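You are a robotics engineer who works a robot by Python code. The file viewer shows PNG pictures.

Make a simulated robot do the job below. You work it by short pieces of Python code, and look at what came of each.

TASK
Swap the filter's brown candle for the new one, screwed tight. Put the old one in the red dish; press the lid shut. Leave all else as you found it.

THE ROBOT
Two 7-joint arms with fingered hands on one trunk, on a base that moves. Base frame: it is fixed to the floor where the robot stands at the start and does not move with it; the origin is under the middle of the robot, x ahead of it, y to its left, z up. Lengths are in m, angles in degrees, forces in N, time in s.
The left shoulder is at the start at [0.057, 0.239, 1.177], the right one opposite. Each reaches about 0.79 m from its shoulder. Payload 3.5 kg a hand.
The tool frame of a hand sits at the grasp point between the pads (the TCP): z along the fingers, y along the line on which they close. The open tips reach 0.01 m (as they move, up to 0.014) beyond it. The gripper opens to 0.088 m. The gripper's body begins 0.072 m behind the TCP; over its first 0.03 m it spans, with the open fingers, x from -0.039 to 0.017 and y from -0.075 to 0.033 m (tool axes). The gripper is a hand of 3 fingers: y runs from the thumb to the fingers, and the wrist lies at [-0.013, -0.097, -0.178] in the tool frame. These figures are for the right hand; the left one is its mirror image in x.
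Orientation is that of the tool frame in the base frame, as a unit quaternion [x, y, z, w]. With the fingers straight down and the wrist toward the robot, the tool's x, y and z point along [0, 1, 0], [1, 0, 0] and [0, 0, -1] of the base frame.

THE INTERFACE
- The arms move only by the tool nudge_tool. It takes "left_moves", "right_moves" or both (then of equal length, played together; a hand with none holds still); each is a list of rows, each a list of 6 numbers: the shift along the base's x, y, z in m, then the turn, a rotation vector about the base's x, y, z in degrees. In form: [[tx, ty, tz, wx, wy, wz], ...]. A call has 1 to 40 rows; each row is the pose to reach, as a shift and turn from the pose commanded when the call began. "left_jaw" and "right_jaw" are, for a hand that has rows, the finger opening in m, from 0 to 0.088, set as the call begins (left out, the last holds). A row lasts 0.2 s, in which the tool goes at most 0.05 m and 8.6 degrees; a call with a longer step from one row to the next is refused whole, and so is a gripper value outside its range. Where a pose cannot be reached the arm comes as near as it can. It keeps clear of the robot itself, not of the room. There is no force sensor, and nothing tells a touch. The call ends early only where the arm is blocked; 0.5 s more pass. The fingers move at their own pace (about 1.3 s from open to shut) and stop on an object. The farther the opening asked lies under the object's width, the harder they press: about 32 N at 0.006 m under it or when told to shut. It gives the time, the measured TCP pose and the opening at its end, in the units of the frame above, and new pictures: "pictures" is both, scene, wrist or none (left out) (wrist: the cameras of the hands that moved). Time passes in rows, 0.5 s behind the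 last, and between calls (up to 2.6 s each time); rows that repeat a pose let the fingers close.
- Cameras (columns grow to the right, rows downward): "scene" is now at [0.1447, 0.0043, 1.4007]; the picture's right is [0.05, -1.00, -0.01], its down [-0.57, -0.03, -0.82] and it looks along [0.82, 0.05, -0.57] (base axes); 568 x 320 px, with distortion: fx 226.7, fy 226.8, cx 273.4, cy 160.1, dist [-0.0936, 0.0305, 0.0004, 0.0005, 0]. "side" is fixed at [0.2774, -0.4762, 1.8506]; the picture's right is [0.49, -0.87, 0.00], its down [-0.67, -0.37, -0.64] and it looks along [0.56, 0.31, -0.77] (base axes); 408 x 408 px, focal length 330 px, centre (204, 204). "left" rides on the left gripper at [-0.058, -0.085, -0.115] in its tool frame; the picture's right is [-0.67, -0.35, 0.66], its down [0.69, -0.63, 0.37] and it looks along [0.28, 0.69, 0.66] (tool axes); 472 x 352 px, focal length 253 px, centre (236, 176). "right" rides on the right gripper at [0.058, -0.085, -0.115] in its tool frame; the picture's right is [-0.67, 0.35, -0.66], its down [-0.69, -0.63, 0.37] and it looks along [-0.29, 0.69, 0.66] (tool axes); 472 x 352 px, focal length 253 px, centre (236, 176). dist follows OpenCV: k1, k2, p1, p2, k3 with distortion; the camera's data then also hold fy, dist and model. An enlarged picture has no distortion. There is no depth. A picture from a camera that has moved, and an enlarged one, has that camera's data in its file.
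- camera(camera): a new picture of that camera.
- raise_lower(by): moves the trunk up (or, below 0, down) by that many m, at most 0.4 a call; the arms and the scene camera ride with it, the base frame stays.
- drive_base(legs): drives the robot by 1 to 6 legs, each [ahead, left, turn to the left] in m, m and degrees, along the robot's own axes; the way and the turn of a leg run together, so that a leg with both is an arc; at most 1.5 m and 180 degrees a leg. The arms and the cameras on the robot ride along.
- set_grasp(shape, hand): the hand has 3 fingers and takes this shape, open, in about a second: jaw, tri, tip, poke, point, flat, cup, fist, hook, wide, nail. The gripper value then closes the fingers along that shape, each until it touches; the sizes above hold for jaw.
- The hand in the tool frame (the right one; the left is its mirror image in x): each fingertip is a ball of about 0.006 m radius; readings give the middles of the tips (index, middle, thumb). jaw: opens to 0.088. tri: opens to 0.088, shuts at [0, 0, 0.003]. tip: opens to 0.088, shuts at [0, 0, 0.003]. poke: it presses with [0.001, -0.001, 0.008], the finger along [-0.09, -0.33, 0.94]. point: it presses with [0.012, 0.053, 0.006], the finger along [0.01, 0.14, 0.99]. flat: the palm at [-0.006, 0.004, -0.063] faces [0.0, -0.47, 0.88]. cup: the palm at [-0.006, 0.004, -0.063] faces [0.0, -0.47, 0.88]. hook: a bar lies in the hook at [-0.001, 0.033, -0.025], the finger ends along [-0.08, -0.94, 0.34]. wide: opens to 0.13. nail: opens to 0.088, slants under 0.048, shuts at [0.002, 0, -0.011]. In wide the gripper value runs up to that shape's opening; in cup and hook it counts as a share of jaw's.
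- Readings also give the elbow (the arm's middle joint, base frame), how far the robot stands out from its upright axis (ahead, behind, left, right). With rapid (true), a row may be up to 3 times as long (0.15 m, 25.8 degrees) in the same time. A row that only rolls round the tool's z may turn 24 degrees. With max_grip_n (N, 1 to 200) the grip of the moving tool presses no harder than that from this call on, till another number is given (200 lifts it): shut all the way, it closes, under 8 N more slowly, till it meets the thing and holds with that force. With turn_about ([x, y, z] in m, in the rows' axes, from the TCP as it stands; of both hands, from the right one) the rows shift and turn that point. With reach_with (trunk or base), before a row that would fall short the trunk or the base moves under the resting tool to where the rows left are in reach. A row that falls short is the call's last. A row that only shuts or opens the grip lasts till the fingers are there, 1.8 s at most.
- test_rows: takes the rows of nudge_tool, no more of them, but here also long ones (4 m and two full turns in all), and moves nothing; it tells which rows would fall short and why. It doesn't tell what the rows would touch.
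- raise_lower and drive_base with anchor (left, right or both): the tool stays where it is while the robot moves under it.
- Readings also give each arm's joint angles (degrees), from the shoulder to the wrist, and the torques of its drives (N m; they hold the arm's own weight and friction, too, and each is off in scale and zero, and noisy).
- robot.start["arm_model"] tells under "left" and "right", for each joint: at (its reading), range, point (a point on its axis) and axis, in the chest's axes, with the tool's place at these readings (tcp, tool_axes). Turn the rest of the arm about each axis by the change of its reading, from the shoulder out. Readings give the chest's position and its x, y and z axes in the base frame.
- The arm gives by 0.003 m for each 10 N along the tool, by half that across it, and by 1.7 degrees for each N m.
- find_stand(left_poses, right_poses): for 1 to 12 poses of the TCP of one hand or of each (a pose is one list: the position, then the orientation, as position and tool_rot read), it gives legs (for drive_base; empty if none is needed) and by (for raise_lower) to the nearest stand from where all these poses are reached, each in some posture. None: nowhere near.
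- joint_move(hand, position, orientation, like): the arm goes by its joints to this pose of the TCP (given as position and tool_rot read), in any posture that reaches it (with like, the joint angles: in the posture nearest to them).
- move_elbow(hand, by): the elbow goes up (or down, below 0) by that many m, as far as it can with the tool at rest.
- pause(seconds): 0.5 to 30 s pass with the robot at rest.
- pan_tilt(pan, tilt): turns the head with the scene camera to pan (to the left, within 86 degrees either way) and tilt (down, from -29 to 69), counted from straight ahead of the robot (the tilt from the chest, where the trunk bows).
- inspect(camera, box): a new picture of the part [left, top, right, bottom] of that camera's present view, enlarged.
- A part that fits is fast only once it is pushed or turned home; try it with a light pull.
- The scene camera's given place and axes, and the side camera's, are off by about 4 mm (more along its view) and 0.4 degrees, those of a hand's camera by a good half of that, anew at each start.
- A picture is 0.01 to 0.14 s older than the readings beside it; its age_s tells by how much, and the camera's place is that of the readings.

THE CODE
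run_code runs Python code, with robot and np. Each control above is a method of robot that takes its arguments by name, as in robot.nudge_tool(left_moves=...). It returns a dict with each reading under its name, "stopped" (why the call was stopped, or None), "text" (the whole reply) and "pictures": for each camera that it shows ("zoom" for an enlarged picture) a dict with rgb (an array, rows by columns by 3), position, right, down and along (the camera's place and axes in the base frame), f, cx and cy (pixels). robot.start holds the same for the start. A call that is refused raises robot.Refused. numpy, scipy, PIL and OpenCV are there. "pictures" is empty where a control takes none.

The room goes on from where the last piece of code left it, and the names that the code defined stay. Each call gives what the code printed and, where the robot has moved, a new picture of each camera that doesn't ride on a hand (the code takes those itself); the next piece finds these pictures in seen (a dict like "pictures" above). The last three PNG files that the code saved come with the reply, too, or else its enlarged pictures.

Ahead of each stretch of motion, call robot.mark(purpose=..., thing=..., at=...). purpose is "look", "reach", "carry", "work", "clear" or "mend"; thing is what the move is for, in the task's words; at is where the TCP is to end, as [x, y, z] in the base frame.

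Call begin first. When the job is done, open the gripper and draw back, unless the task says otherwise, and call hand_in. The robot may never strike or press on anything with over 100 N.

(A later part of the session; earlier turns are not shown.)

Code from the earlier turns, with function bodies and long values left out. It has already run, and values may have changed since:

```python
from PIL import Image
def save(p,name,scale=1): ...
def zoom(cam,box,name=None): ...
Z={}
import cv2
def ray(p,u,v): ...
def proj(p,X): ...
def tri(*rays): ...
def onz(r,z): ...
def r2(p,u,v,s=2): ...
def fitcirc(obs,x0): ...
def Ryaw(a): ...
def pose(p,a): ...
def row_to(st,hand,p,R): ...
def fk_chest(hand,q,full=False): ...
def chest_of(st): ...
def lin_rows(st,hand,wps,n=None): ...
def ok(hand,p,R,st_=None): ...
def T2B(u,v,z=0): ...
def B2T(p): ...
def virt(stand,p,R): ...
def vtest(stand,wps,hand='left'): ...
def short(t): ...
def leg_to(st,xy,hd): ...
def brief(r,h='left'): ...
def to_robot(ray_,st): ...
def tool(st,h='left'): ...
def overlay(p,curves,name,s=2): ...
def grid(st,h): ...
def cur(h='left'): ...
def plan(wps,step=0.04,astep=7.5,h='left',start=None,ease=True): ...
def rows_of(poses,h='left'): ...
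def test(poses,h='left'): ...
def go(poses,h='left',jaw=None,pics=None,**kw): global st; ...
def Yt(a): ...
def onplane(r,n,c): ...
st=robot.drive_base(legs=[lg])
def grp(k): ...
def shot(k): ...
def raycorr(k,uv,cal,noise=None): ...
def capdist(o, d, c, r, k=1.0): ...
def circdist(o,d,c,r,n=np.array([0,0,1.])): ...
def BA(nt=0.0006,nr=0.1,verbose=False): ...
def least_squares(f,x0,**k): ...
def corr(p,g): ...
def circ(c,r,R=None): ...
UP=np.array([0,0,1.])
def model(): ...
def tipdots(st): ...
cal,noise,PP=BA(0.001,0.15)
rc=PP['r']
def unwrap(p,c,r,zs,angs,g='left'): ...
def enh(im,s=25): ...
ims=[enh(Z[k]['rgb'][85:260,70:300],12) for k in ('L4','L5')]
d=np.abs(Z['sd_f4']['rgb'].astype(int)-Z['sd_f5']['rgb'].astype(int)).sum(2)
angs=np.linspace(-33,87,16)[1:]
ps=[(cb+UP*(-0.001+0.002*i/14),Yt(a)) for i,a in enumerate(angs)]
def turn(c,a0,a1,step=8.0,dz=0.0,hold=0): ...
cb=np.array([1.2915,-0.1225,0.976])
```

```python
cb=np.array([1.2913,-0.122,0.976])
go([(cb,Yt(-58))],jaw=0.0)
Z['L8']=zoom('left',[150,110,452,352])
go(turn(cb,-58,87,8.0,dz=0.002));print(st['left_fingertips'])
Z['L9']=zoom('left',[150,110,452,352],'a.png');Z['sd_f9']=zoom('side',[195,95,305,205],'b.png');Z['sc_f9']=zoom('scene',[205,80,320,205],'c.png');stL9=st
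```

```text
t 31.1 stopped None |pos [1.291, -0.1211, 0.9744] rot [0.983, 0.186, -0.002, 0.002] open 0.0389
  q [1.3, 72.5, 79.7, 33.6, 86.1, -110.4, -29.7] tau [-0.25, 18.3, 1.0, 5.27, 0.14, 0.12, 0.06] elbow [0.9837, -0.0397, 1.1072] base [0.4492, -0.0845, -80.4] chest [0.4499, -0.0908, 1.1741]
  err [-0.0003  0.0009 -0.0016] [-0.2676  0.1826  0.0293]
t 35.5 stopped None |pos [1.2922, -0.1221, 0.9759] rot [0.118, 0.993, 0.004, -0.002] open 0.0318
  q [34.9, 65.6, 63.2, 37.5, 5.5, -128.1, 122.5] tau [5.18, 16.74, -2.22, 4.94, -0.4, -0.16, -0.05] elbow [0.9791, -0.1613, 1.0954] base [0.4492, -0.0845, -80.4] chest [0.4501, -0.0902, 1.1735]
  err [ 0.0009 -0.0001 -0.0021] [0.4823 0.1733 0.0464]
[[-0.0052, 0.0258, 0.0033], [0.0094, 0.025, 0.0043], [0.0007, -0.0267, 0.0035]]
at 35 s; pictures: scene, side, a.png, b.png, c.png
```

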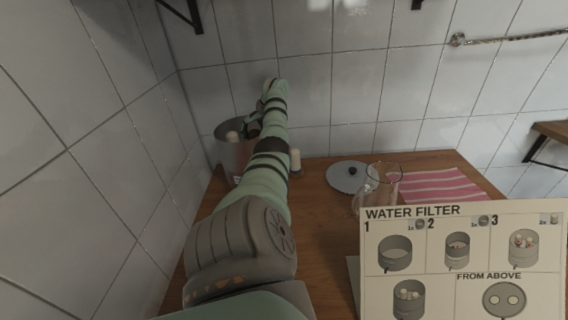

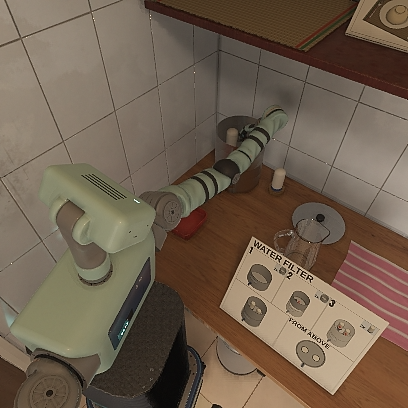

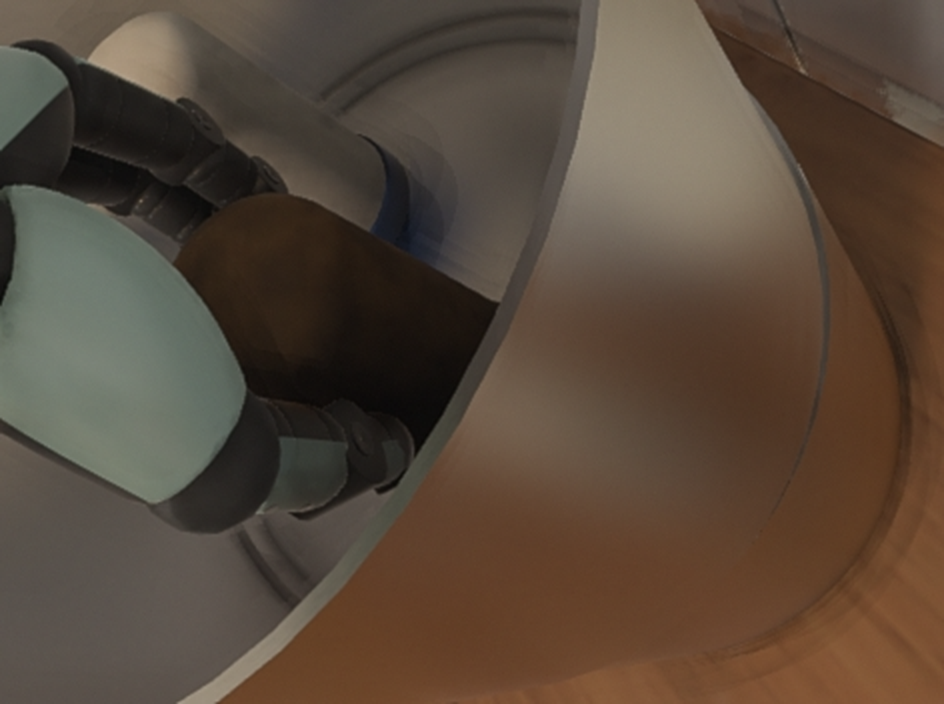

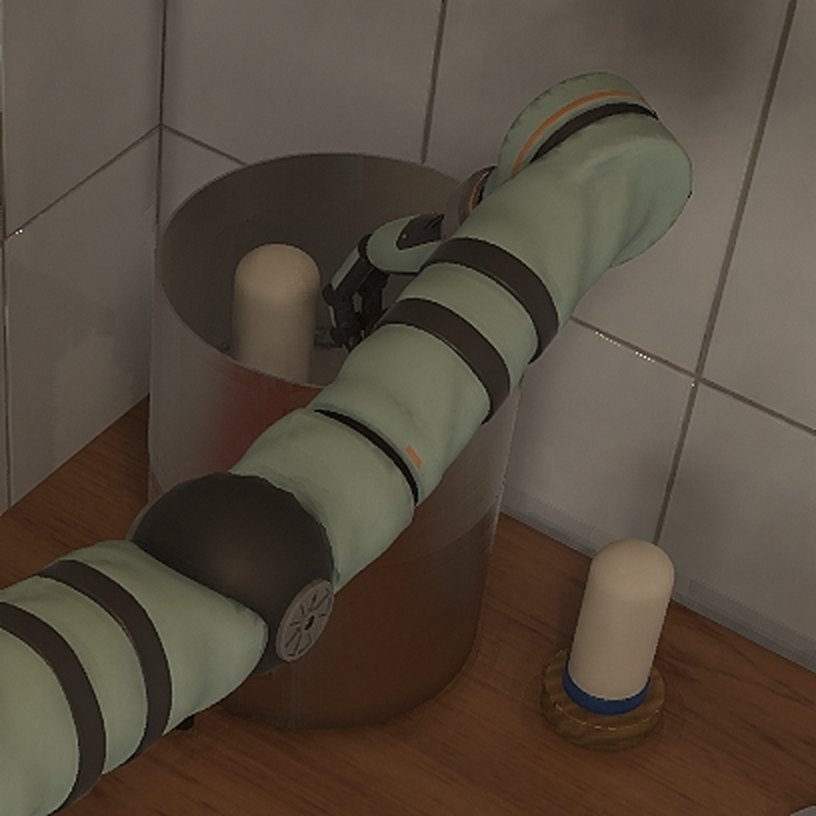

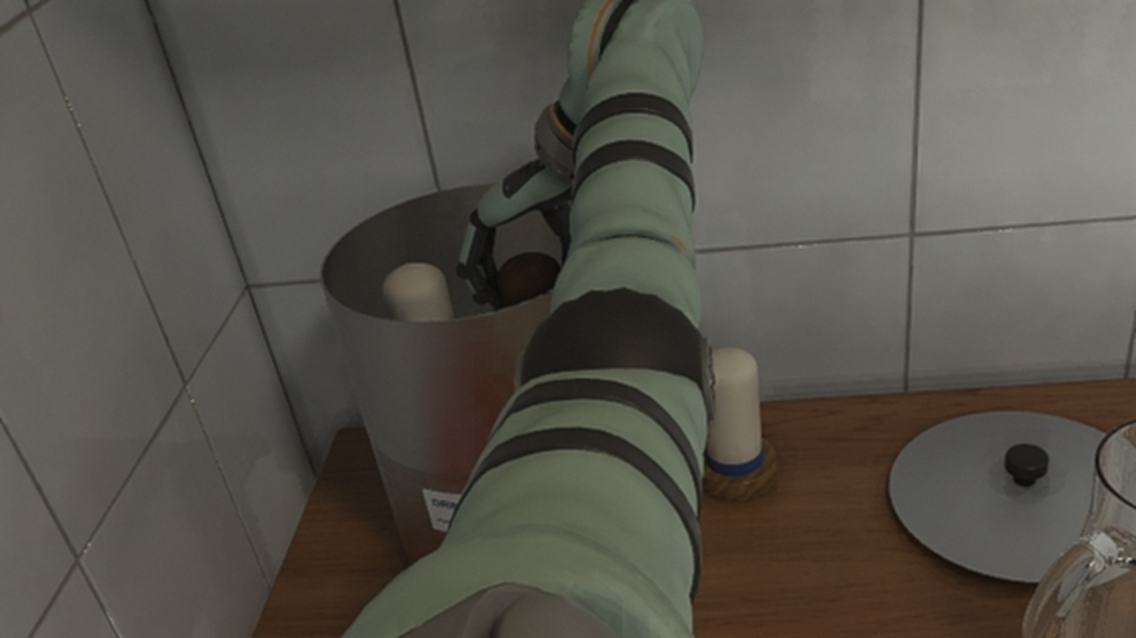

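```python
c0=cur()[0]
go([(c0+UP*d,Yt(87)) for d in (0.002,0.0045,0.007)])
Z['L10']=zoom('left',[150,110,452,352],'a.png');Z['sd_f10']=zoom('side',[195,95,305,205],'b.png')
def diff(a,b,name):
    d=np.abs(Z[a]['rgb'].astype(int)-Z[b]['rgb'].astype(int)).sum(2)
    im=Image.fromarray(np.clip(d*4,0,255).astype('uint8'));im.resize((im.width*2,im.height*2)).save(name)
diff('sd_f9','sd_f10','c.png')
```

```text
t 36.4 stopped None |pos [1.2936, -0.1221, 0.9793] rot [0.116, 0.993, 0.003, -0.001] open 0.0319
  q [35.4, 65.6, 63.5, 38.1, 5.4, -128.9, 122.8] tau [6.01, 22.07, -3.36, 7.94, -1.58, -0.25, 0.12] elbow [0.9765, -0.1609, 1.0953] base [0.4491, -0.0845, -80.4] chest [0.452, -0.0921, 1.1742]
  err [ 0.0023 -0.0001 -0.0057] [0.355  0.0731 0.2741]
at 36 s; pictures: scene, side, a.png, b.png, c.png
```

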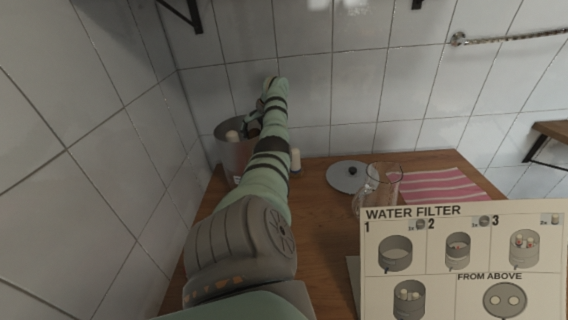

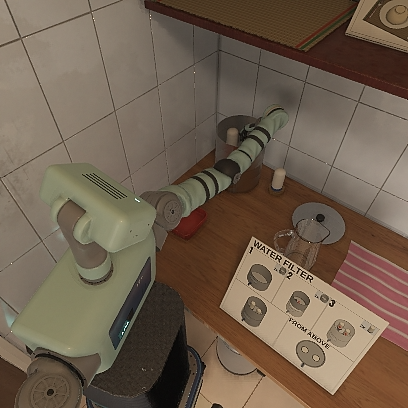

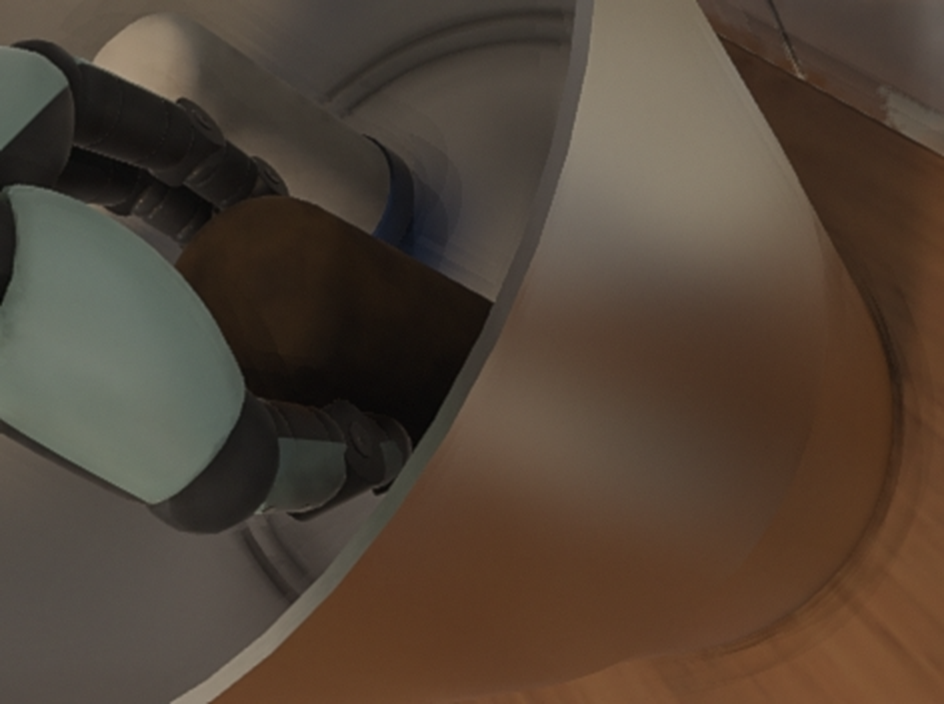

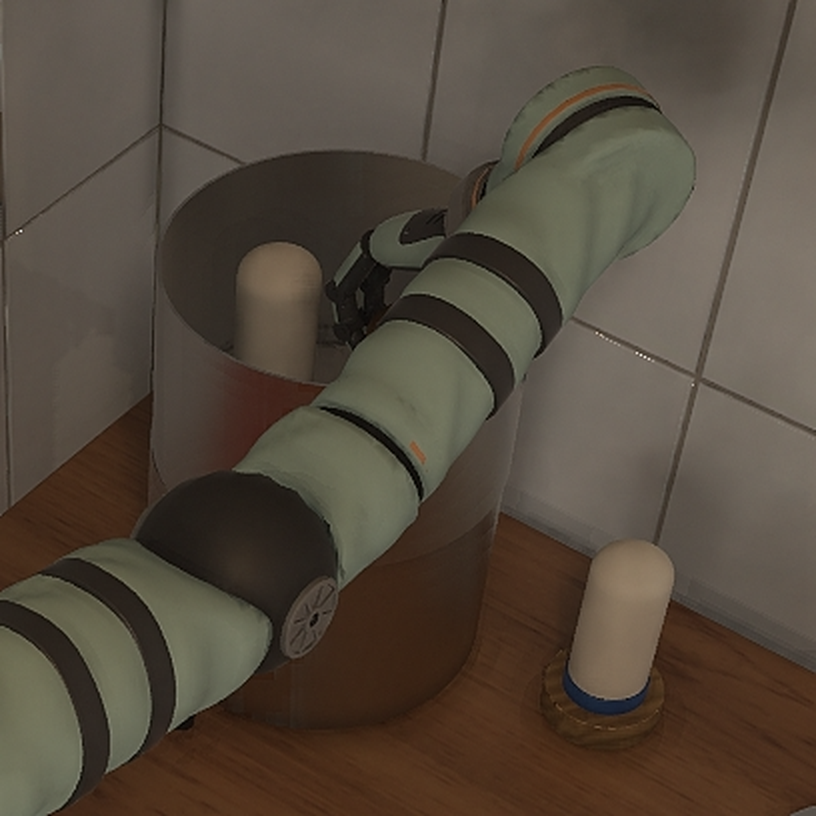

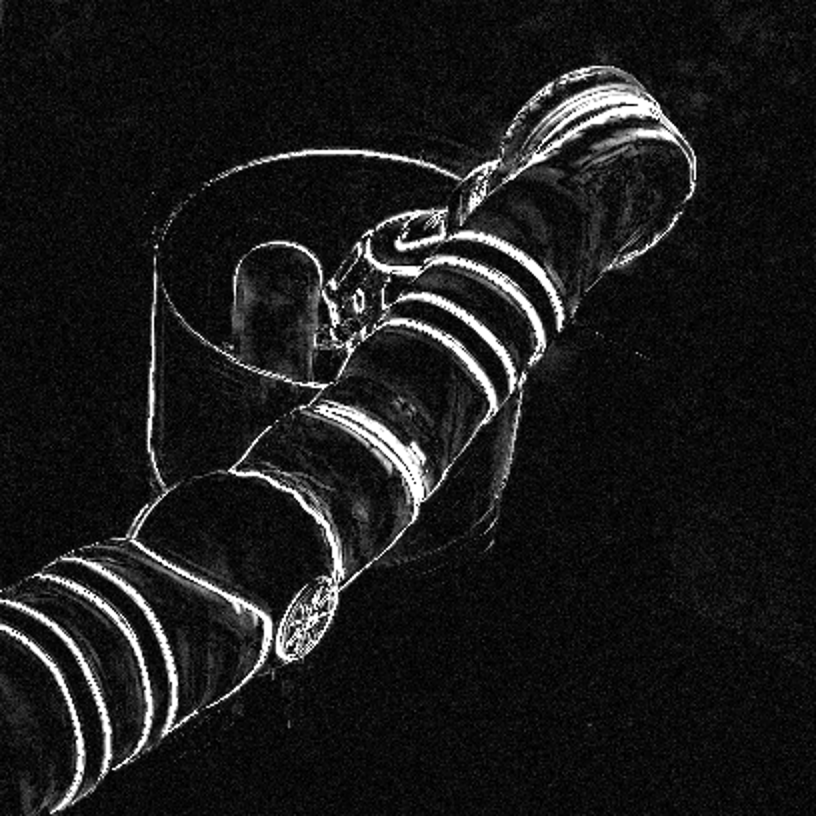

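```python
cb=np.array([1.2913,-0.122,0.978])
go([(cb+UP*0.003,Yt(87)),(cb,Yt(87))])
go([cur()],jaw=0.061)
go(turn(cb,87,-58,8.4))
Z['L11']=zoom('left',[150,110,452,352]);Z['sd_f11']=zoom('side',[195,95,305,205],'b.png');stL11=st
overlay(corr(Z['L11'],'left'),model()+[(circ(PP['white']-[0,0,0.08],rc),(255,255,0))],'a.png')
```

```text
t 37.2 stopped None |pos [1.2923, -0.1225, 0.9768] rot [0.117, 0.993, 0.005, 0.0] open 0.032
  q [35.0, 65.4, 63.4, 37.8, 5.3, -128.1, 122.8] tau [4.0, 16.94, -1.6, 5.31, -1.04, -0.41, 0.0] elbow [0.9812, -0.1589, 1.0956] base [0.4492, -0.0845, -80.4] chest [0.4495, -0.0931, 1.1747]
  err [ 0.001  -0.0005 -0.0012] [ 0.569  -0.0678  0.1602]
t 38.7 stopped None |pos [1.2917, -0.1222, 0.9769] rot [0.115, 0.993, 0.004, 0.001] open 0.0629
  q [35.1, 65.5, 63.4, 37.6, 5.3, -128.1, 122.8] tau [4.05, 15.59, -1.41, 4.7, -0.37, -0.03, 0.05] elbow [0.9812, -0.1589, 1.0956] base [0.4491, -0.0845, -80.4] chest [0.4495, -0.0927, 1.1731]
  err [ 0.0004 -0.0002 -0.0011] [ 0.4417 -0.1681  0.3879]
t 42.9 stopped None |pos [1.2908, -0.1213, 0.9771] rot [0.983, 0.186, 0.0, 0.002] open 0.0633
  q [0.9, 72.7, 79.2, 33.7, 86.9, -110.4, -29.4] tau [0.54, 18.51, 0.94, 4.25, 0.48, 0.27, -0.01] elbow [0.9836, -0.0397, 1.1083] base [0.4492, -0.0845, -80.4] chest [0.449, -0.0907, 1.1751]
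  err [-0.0005  0.0007 -0.0009] [-0.2251 -0.0425  0.0293]
at 43 s; pictures: scene, side, b.png, a.png
```

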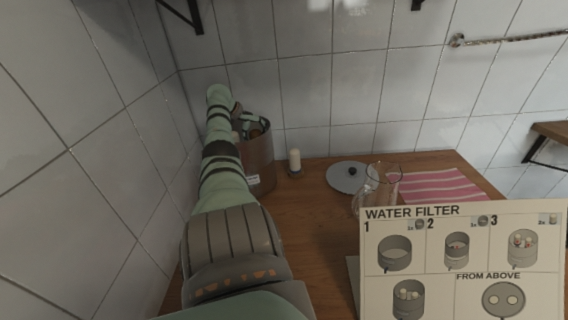

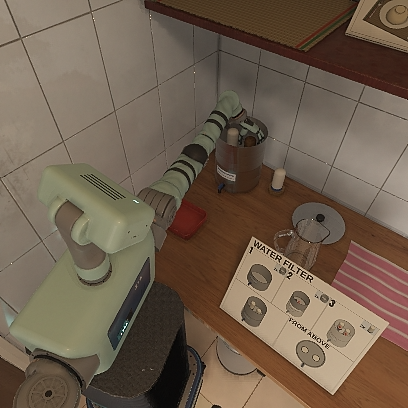

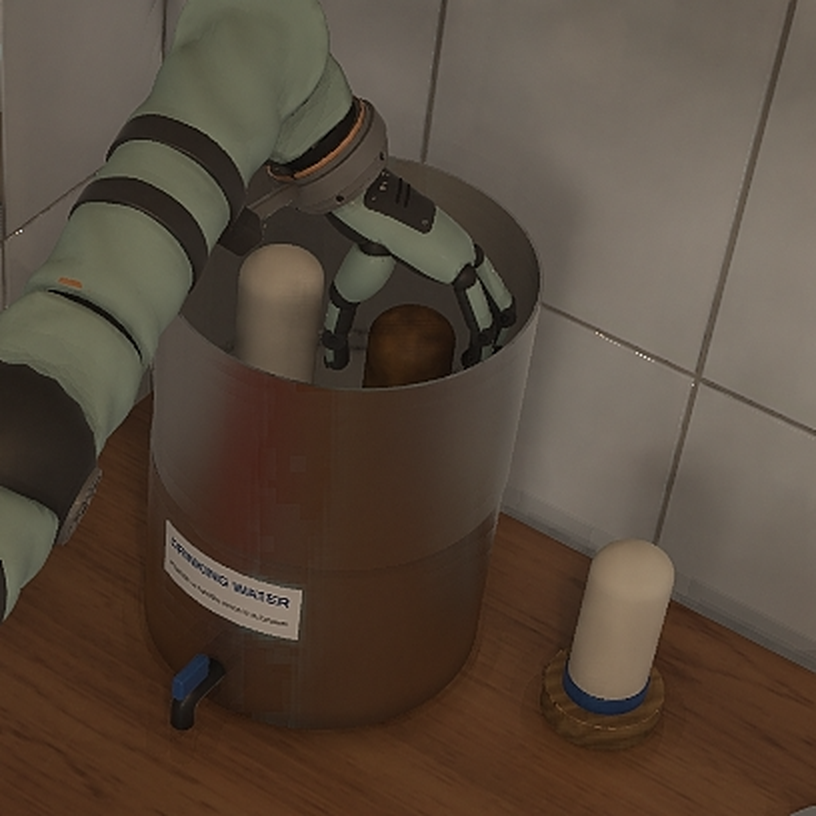

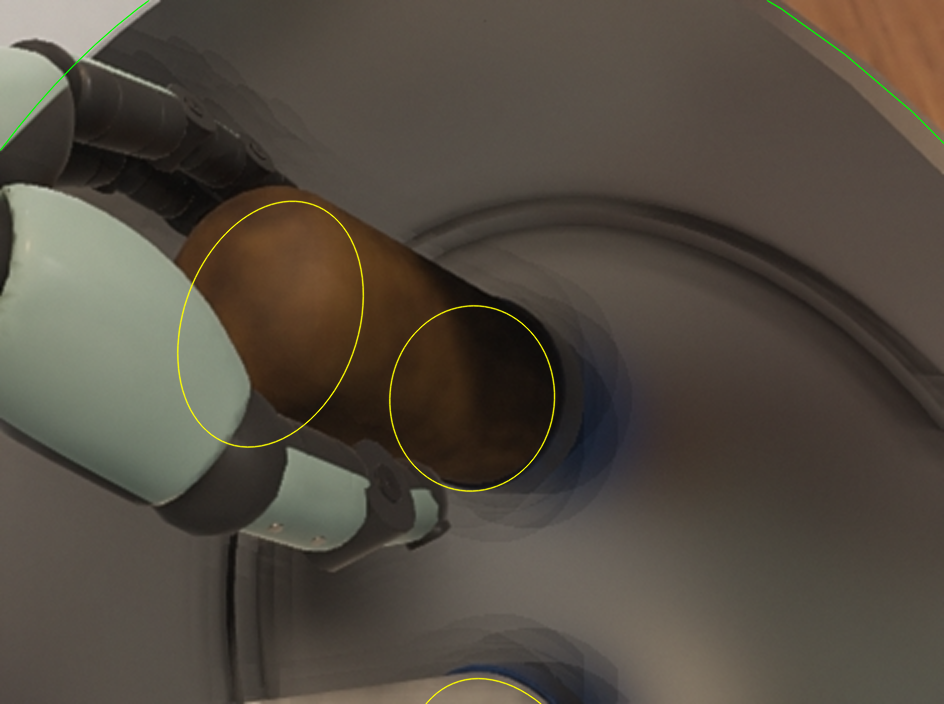

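```python
cb=np.array([1.2913,-0.1225,0.977])
go([(cb,Yt(-58))],jaw=0.0)
Z['L12']=zoom('left',[150,110,452,352])
go(turn(cb,-58,87,8.0,dz=0.002));print(st['left_fingertips'])
Z['L13']=zoom('left',[150,110,452,352]);Z['sd_f13']=zoom('side',[195,95,305,205])
c0=cur()[0]
go([(c0+UP*d,Yt(87)) for d in (0.002,0.0045,0.007)])
Z['L14']=zoom('left',[150,110,452,352],'a.png');Z['sd_f14']=zoom('side',[195,95,305,205],'b.png');diff('sd_f13','sd_f14','c.png')
```

```text
t 43.5 stopped None |pos [1.2911, -0.122, 0.9764] rot [0.982, 0.187, 0.0, 0.001] open 0.0546
  q [1.1, 72.8, 79.0, 33.5, 86.7, -110.1, -29.6] tau [0.21, 17.86, 1.02, 4.6, 0.6, 0.26, 0.01] elbow [0.982, -0.0419, 1.1103] base [0.4492, -0.0845, -80.4] chest [0.4491, -0.0907, 1.1751]
  err [-0.0002  0.0005 -0.0006] [-0.1126 -0.0213  0.1632]
t 48.0 stopped None |pos [1.2921, -0.1228, 0.9773] rot [0.117, 0.993, 0.003, -0.001] open 0.0323
  q [34.2, 66.0, 62.2, 37.7, 8.2, -129.3, 123.7] tau [3.65, 18.51, -1.76, 5.38, -1.12, -0.02, 0.08] elbow [0.9789, -0.1571, 1.0966] base [0.4492, -0.0845, -80.4] chest [0.449, -0.093, 1.1733]
  err [ 0.0008 -0.0003 -0.0017] [0.355  0.0731 0.1602]
[[-0.0057, 0.0264, 0.0029], [0.0101, 0.0242, 0.0023], [-0.0029, -0.0261, 0.0033]]
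t 49.0 stopped None |pos [1.2931, -0.121, 0.9811] rot [0.116, 0.993, 0.0, -0.002] open 0.0321
  q [34.5, 66.3, 62.5, 38.1, 8.1, -129.9, 123.5] tau [4.6, 21.2, -2.8, 6.99, -1.43, -0.19, 0.03] elbow [0.9807, -0.1571, 1.1009] base [0.4492, -0.0845, -80.4] chest [0.4518, -0.0907, 1.1736]
  err [ 0.0018  0.0015 -0.0049] [0.0271 0.2276 0.2741]
at 49 s; pictures: scene, side, a.png, b.png, c.png
```

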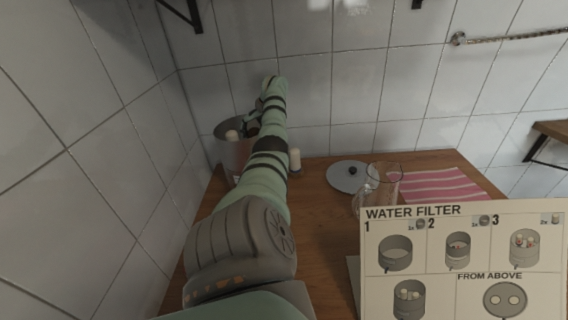

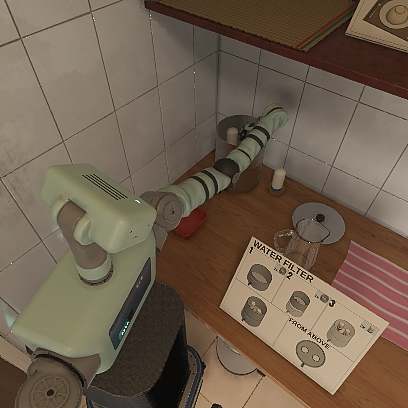

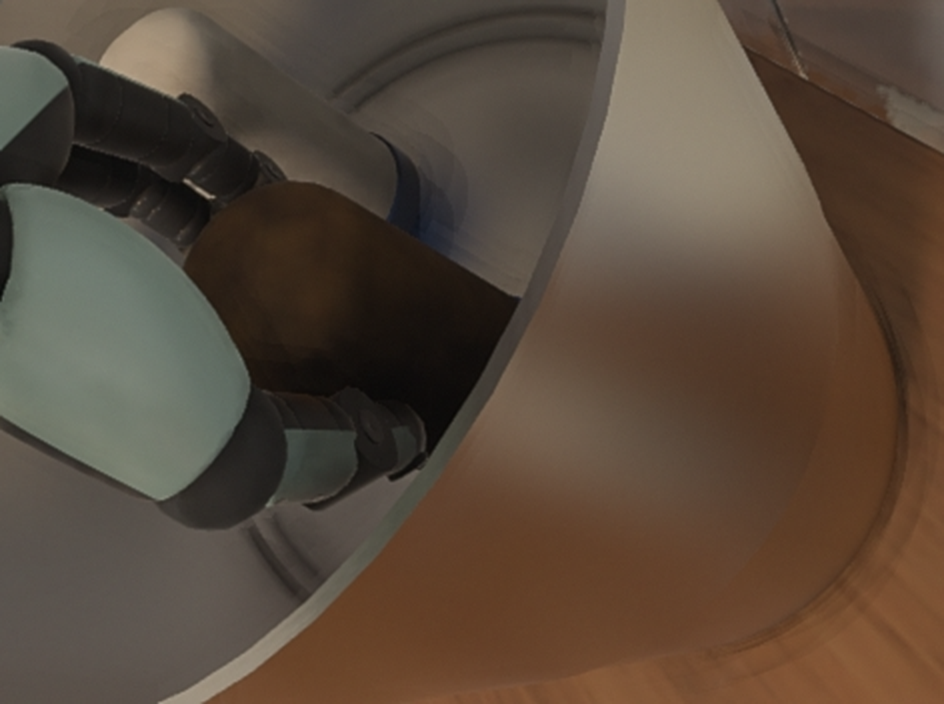

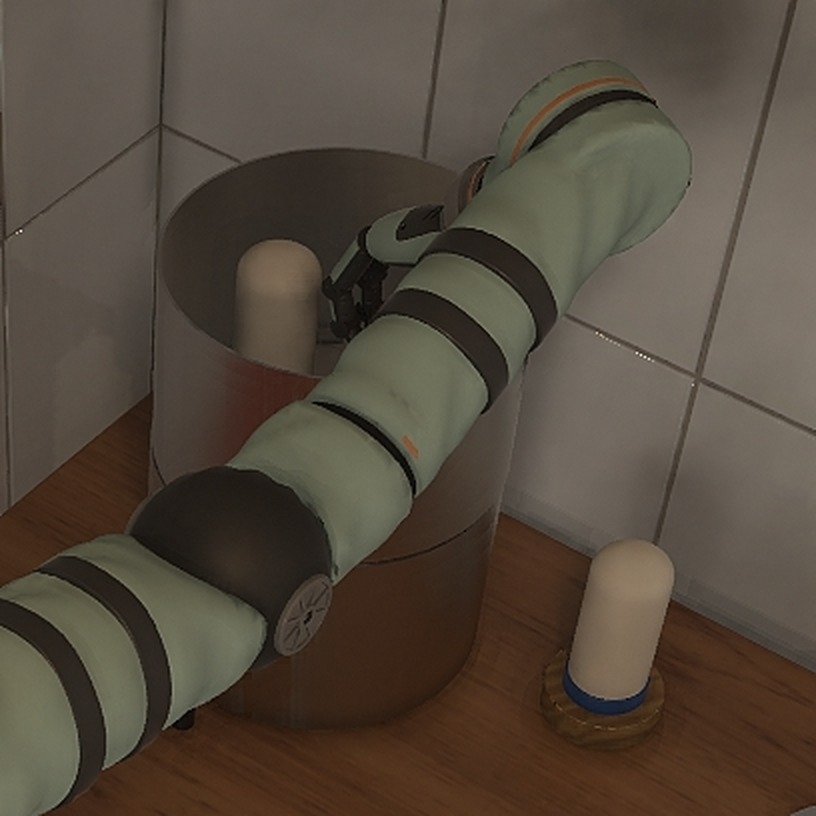

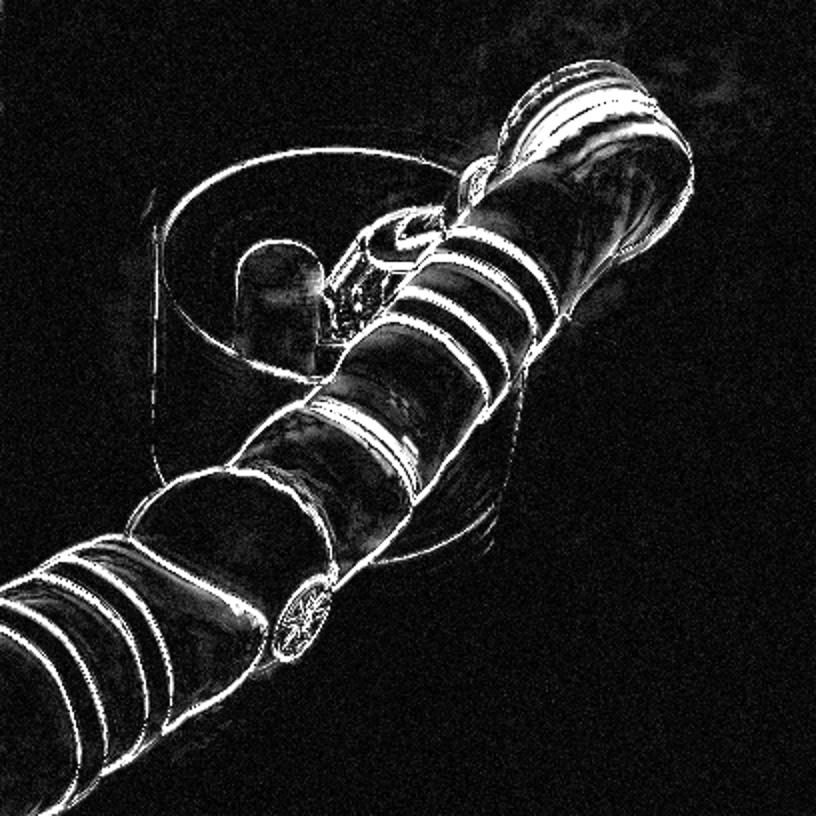

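```python
cb=np.array([1.2913,-0.1222,0.9785])
go([(cb+UP*0.003,Yt(87)),(cb,Yt(87))])
def crop(k): return enh(Z[k]['rgb'][85:230,80:290],10)
rowsI=[np.hstack([crop(a),crop(b_)]) for a,b_ in (('L4','L6'),('L8','L9'),('L12','L13'))]
Image.fromarray(np.vstack(rowsI)).resize((1050,1088),Image.LANCZOS).save('a.png')
ims=[np.clip(Z[k]['rgb'][105:205,100:240].astype(float)*2.0,0,255).astype('uint8') for k in ('sd_f4','sd_f7','sd_f11')]
Image.fromarray(np.hstack(ims)).resize((1680,400),Image.LANCZOS).save('b.png')
ims=[np.clip(Z[k]['rgb'][130:290,180:340].astype(float)*2.2,0,255).astype('uint8') for k in ('L4','L8','L12')]
Image.fromarray(np.hstack(ims)).resize((1440,480),Image.LANCZOS).save('c.png')
```

```text
t 49.6 stopped None |pos [1.2925, -0.1211, 0.9761] rot [0.117, 0.993, 0.002, -0.001] open 0.032
  q [34.0, 65.7, 62.5, 38.4, 8.0, -129.4, 123.6] tau [4.03, 17.08, -1.59, 4.22, -0.8, -0.37, -0.03] elbow [0.9793, -0.1576, 1.0938] base [0.4492, -0.0845, -80.4] chest [0.4499, -0.0927, 1.1727]
  err [ 0.0012  0.0011 -0.0024] [0.2412 0.0867 0.1602]
at 50 s; pictures: scene, side, a.png, b.png, c.png
```

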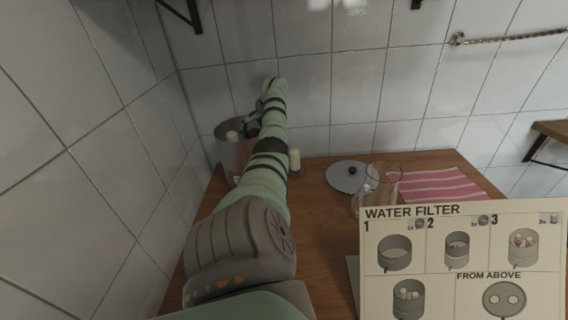

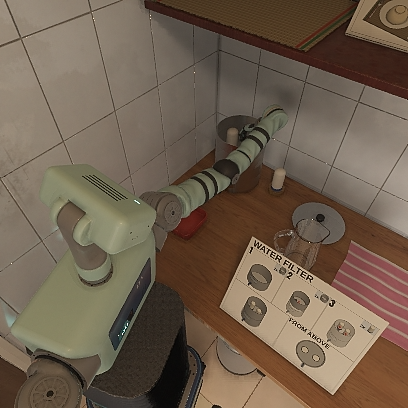

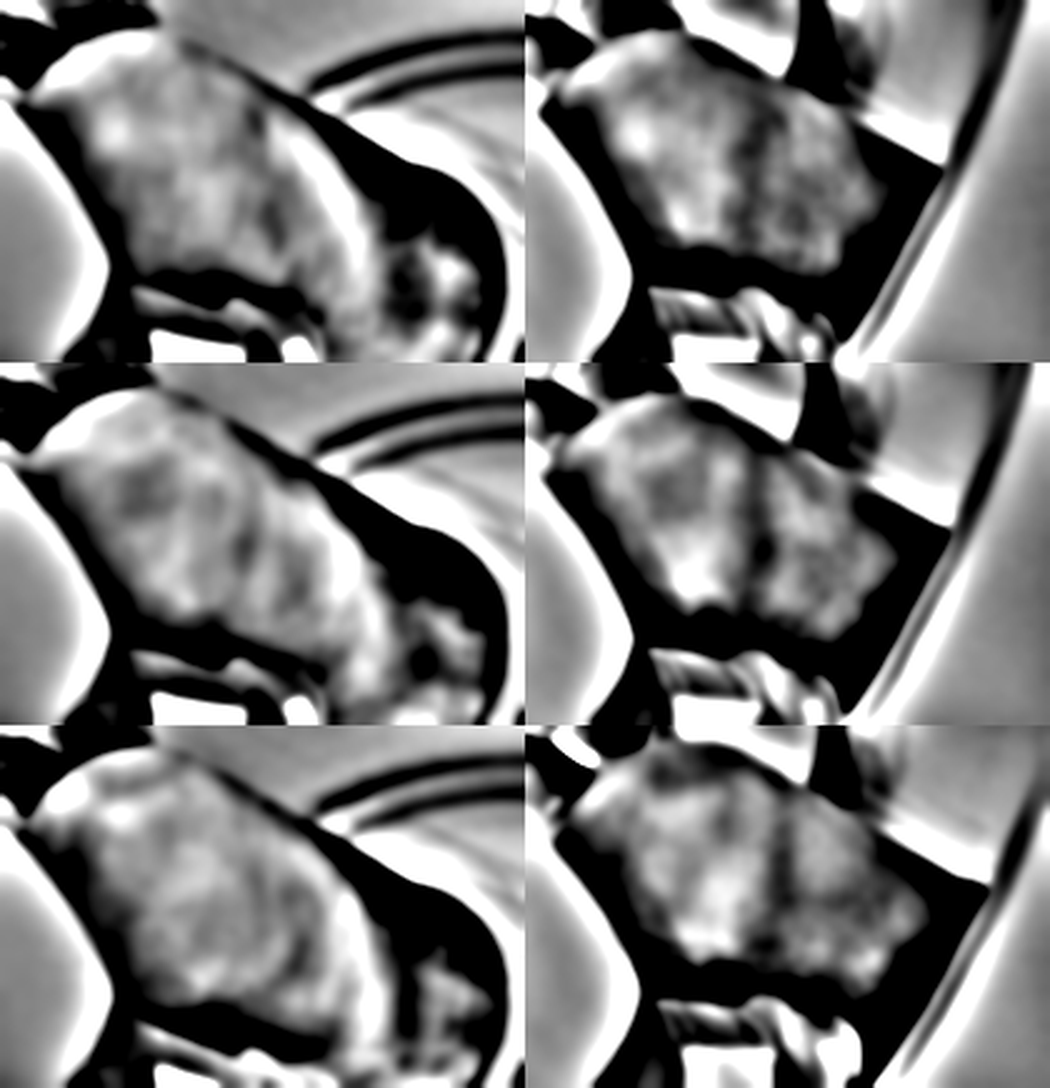

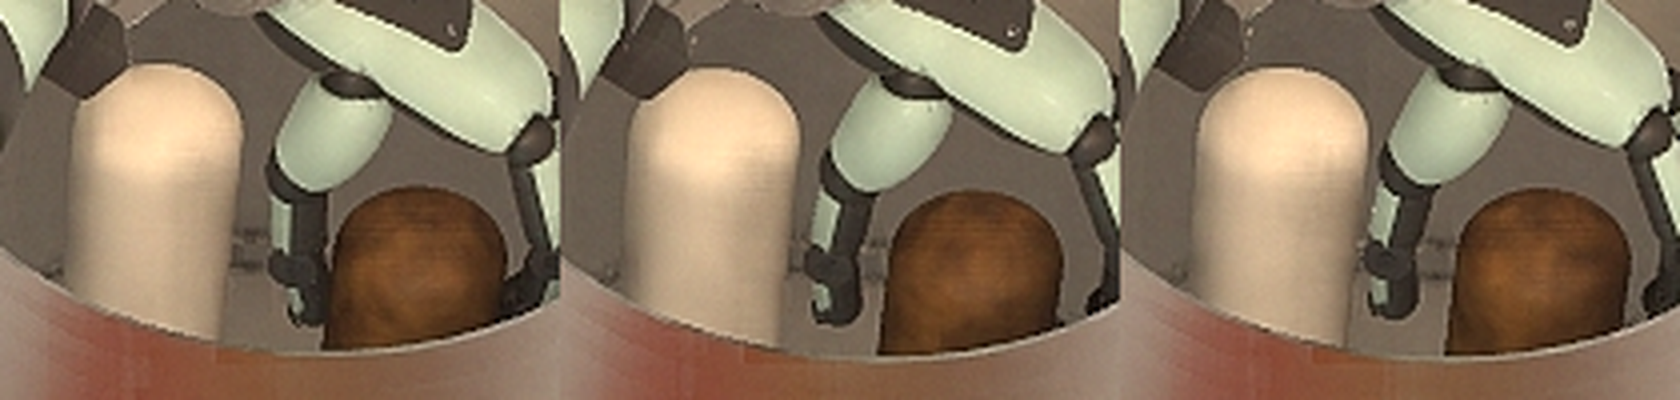

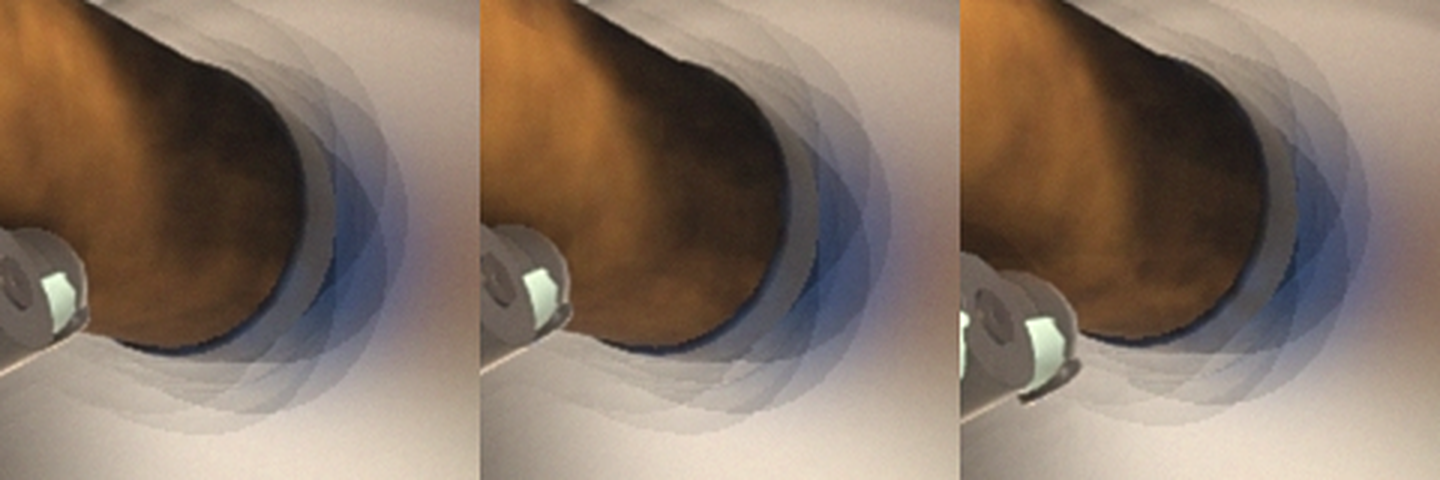

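```python
def shut(**kw):
    go([cur()],jaw=0.0,**kw)
    if st['left_opening']>0.046: go([cur()]*2)
cb=np.array([1.2913,-0.1222,0.977])
go([cur()],jaw=0.061)
go(turn(cb,87,-58,8.4))
Z['L15']=zoom('left',[150,110,452,352]);Z['sd_f15']=zoom('side',[195,95,305,205]);stL15=st
ims=[np.clip(Z[k]['rgb'][105:205,100:240].astype(float)*2.0,0,255).astype('uint8') for k in ('sd_f4','sd_f11','sd_f15')]
Image.fromarray(np.hstack(ims)).resize((1680,400),Image.LANCZOS).save('b.png')
overlay(corr(Z['L15'],'left'),model()+[(circ(PP['white']-[0,0,0.08],rc),(255,255,0))],'a.png')
```

```text
t 51.1 stopped None |pos [1.2911, -0.1218, 0.9768] rot [0.118, 0.993, 0.002, -0.001] open 0.061
  q [34.0, 65.7, 62.5, 38.2, 8.0, -129.3, 123.5] tau [4.26, 16.47, -1.27, 4.55, -0.34, 0.02, 0.04] elbow [0.9793, -0.1576, 1.0938] base [0.4491, -0.0845, -80.4] chest [0.4494, -0.0918, 1.172]
  err [-0.0002  0.0004 -0.0017] [0.2411 0.0867 0.0464]
t 55.5 stopped None |pos [1.2915, -0.1223, 0.9752] rot [0.982, 0.186, -0.002, 0.002] open 0.0613
  q [0.2, 73.1, 78.2, 33.1, 88.1, -109.6, -29.7] tau [0.39, 18.24, 0.88, 4.56, 0.56, 0.3, -0.01] elbow [0.9841, -0.0387, 1.1097] base [0.4492, -0.0845, -80.4] chest [0.4499, -0.0913, 1.1724]
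  err [ 0.0002 -0.0001 -0.0018] [-0.2679  0.1827  0.0506]
at 55 s; pictures: scene, side, b.png, a.png
```

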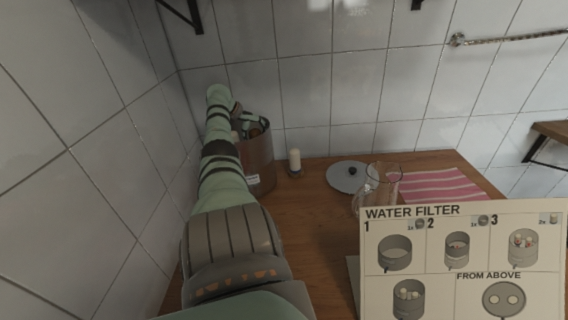

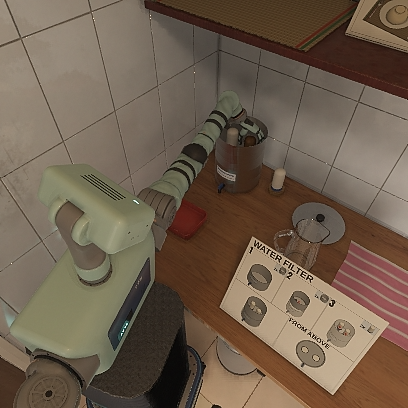

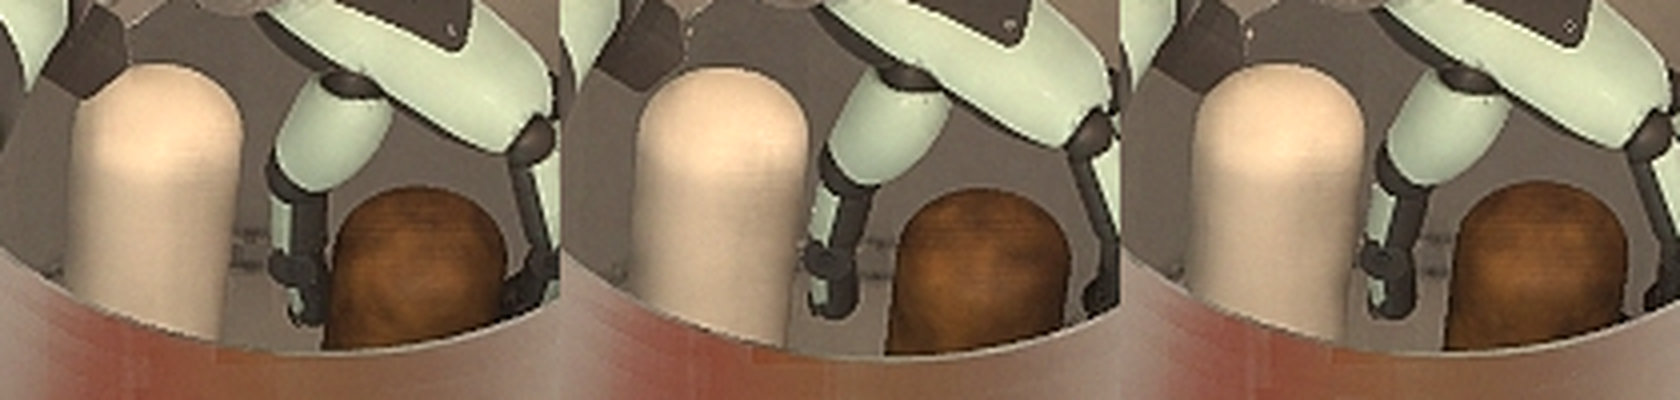

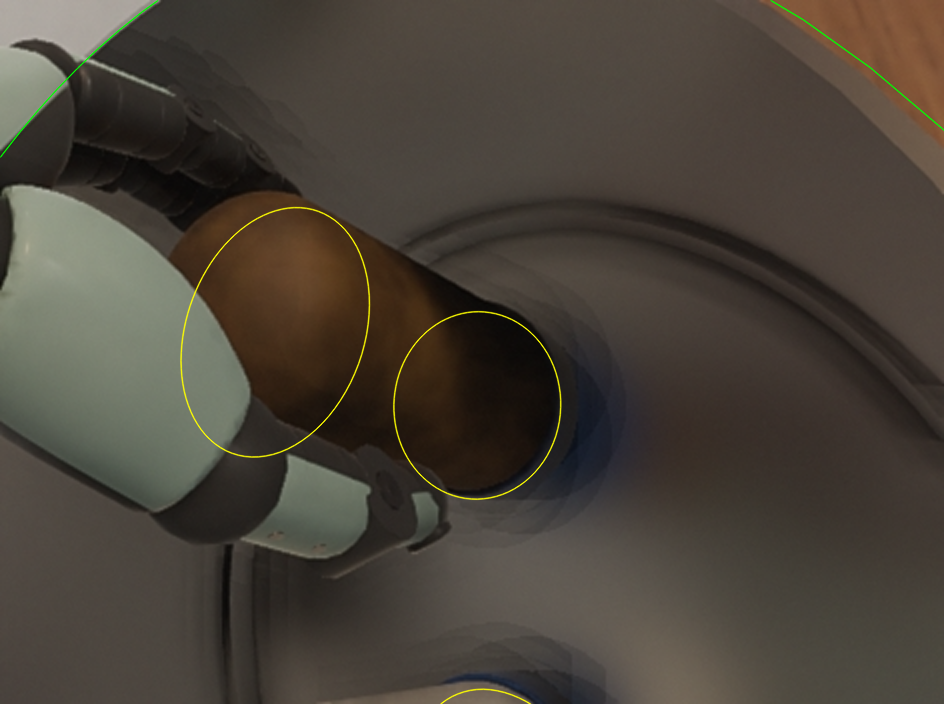

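```python
shut()
ps=turn(cb,-58,87,8.0)
ps=[(p+UP*min(0.0025,0.0008*(i+1))+UP*0.002*i/(len(ps)-1),R) for i,(p,R) in enumerate(ps)]
go(ps)
Z['L16']=zoom('left',[150,110,452,352],'a.png');Z['sd_f16']=zoom('side',[195,95,305,205],'b.png');diff('sd_f13','sd_f16','c.png')
```

```text
t 56.8 stopped None |pos [1.2911, -0.1223, 0.9752] rot [0.982, 0.187, -0.002, 0.002] open 0.0403
  q [0.2, 73.0, 78.2, 33.4, 88.1, -109.6, -29.5] tau [-0.27, 18.72, 1.06, 4.86, 0.37, 0.5, -0.04] elbow [0.9841, -0.0387, 1.1097] base [0.4491, -0.0845, -80.4] chest [0.4496, -0.0914, 1.1724]
  err [-0.0002 -0.0001 -0.0018] [-0.2678  0.1827  0.1632]
t 61.4 stopped None |pos [1.2926, -0.1216, 0.9783] rot [0.115, 0.993, 0.001, 0.0] open 0.033
  q [33.3, 66.3, 60.8, 38.3, 11.2, -130.5, 125.1] tau [4.4, 20.5, -2.13, 6.31, -1.74, -0.62, 0.0] elbow [0.9829, -0.1553, 1.0953] base [0.4492, -0.0845, -80.4] chest [0.4515, -0.0923, 1.1732]
  err [ 0.0013  0.0006 -0.0032] [ 0.1138 -0.0136  0.3879]
at 61 s; pictures: scene, side, a.png, b.png, c.png
```

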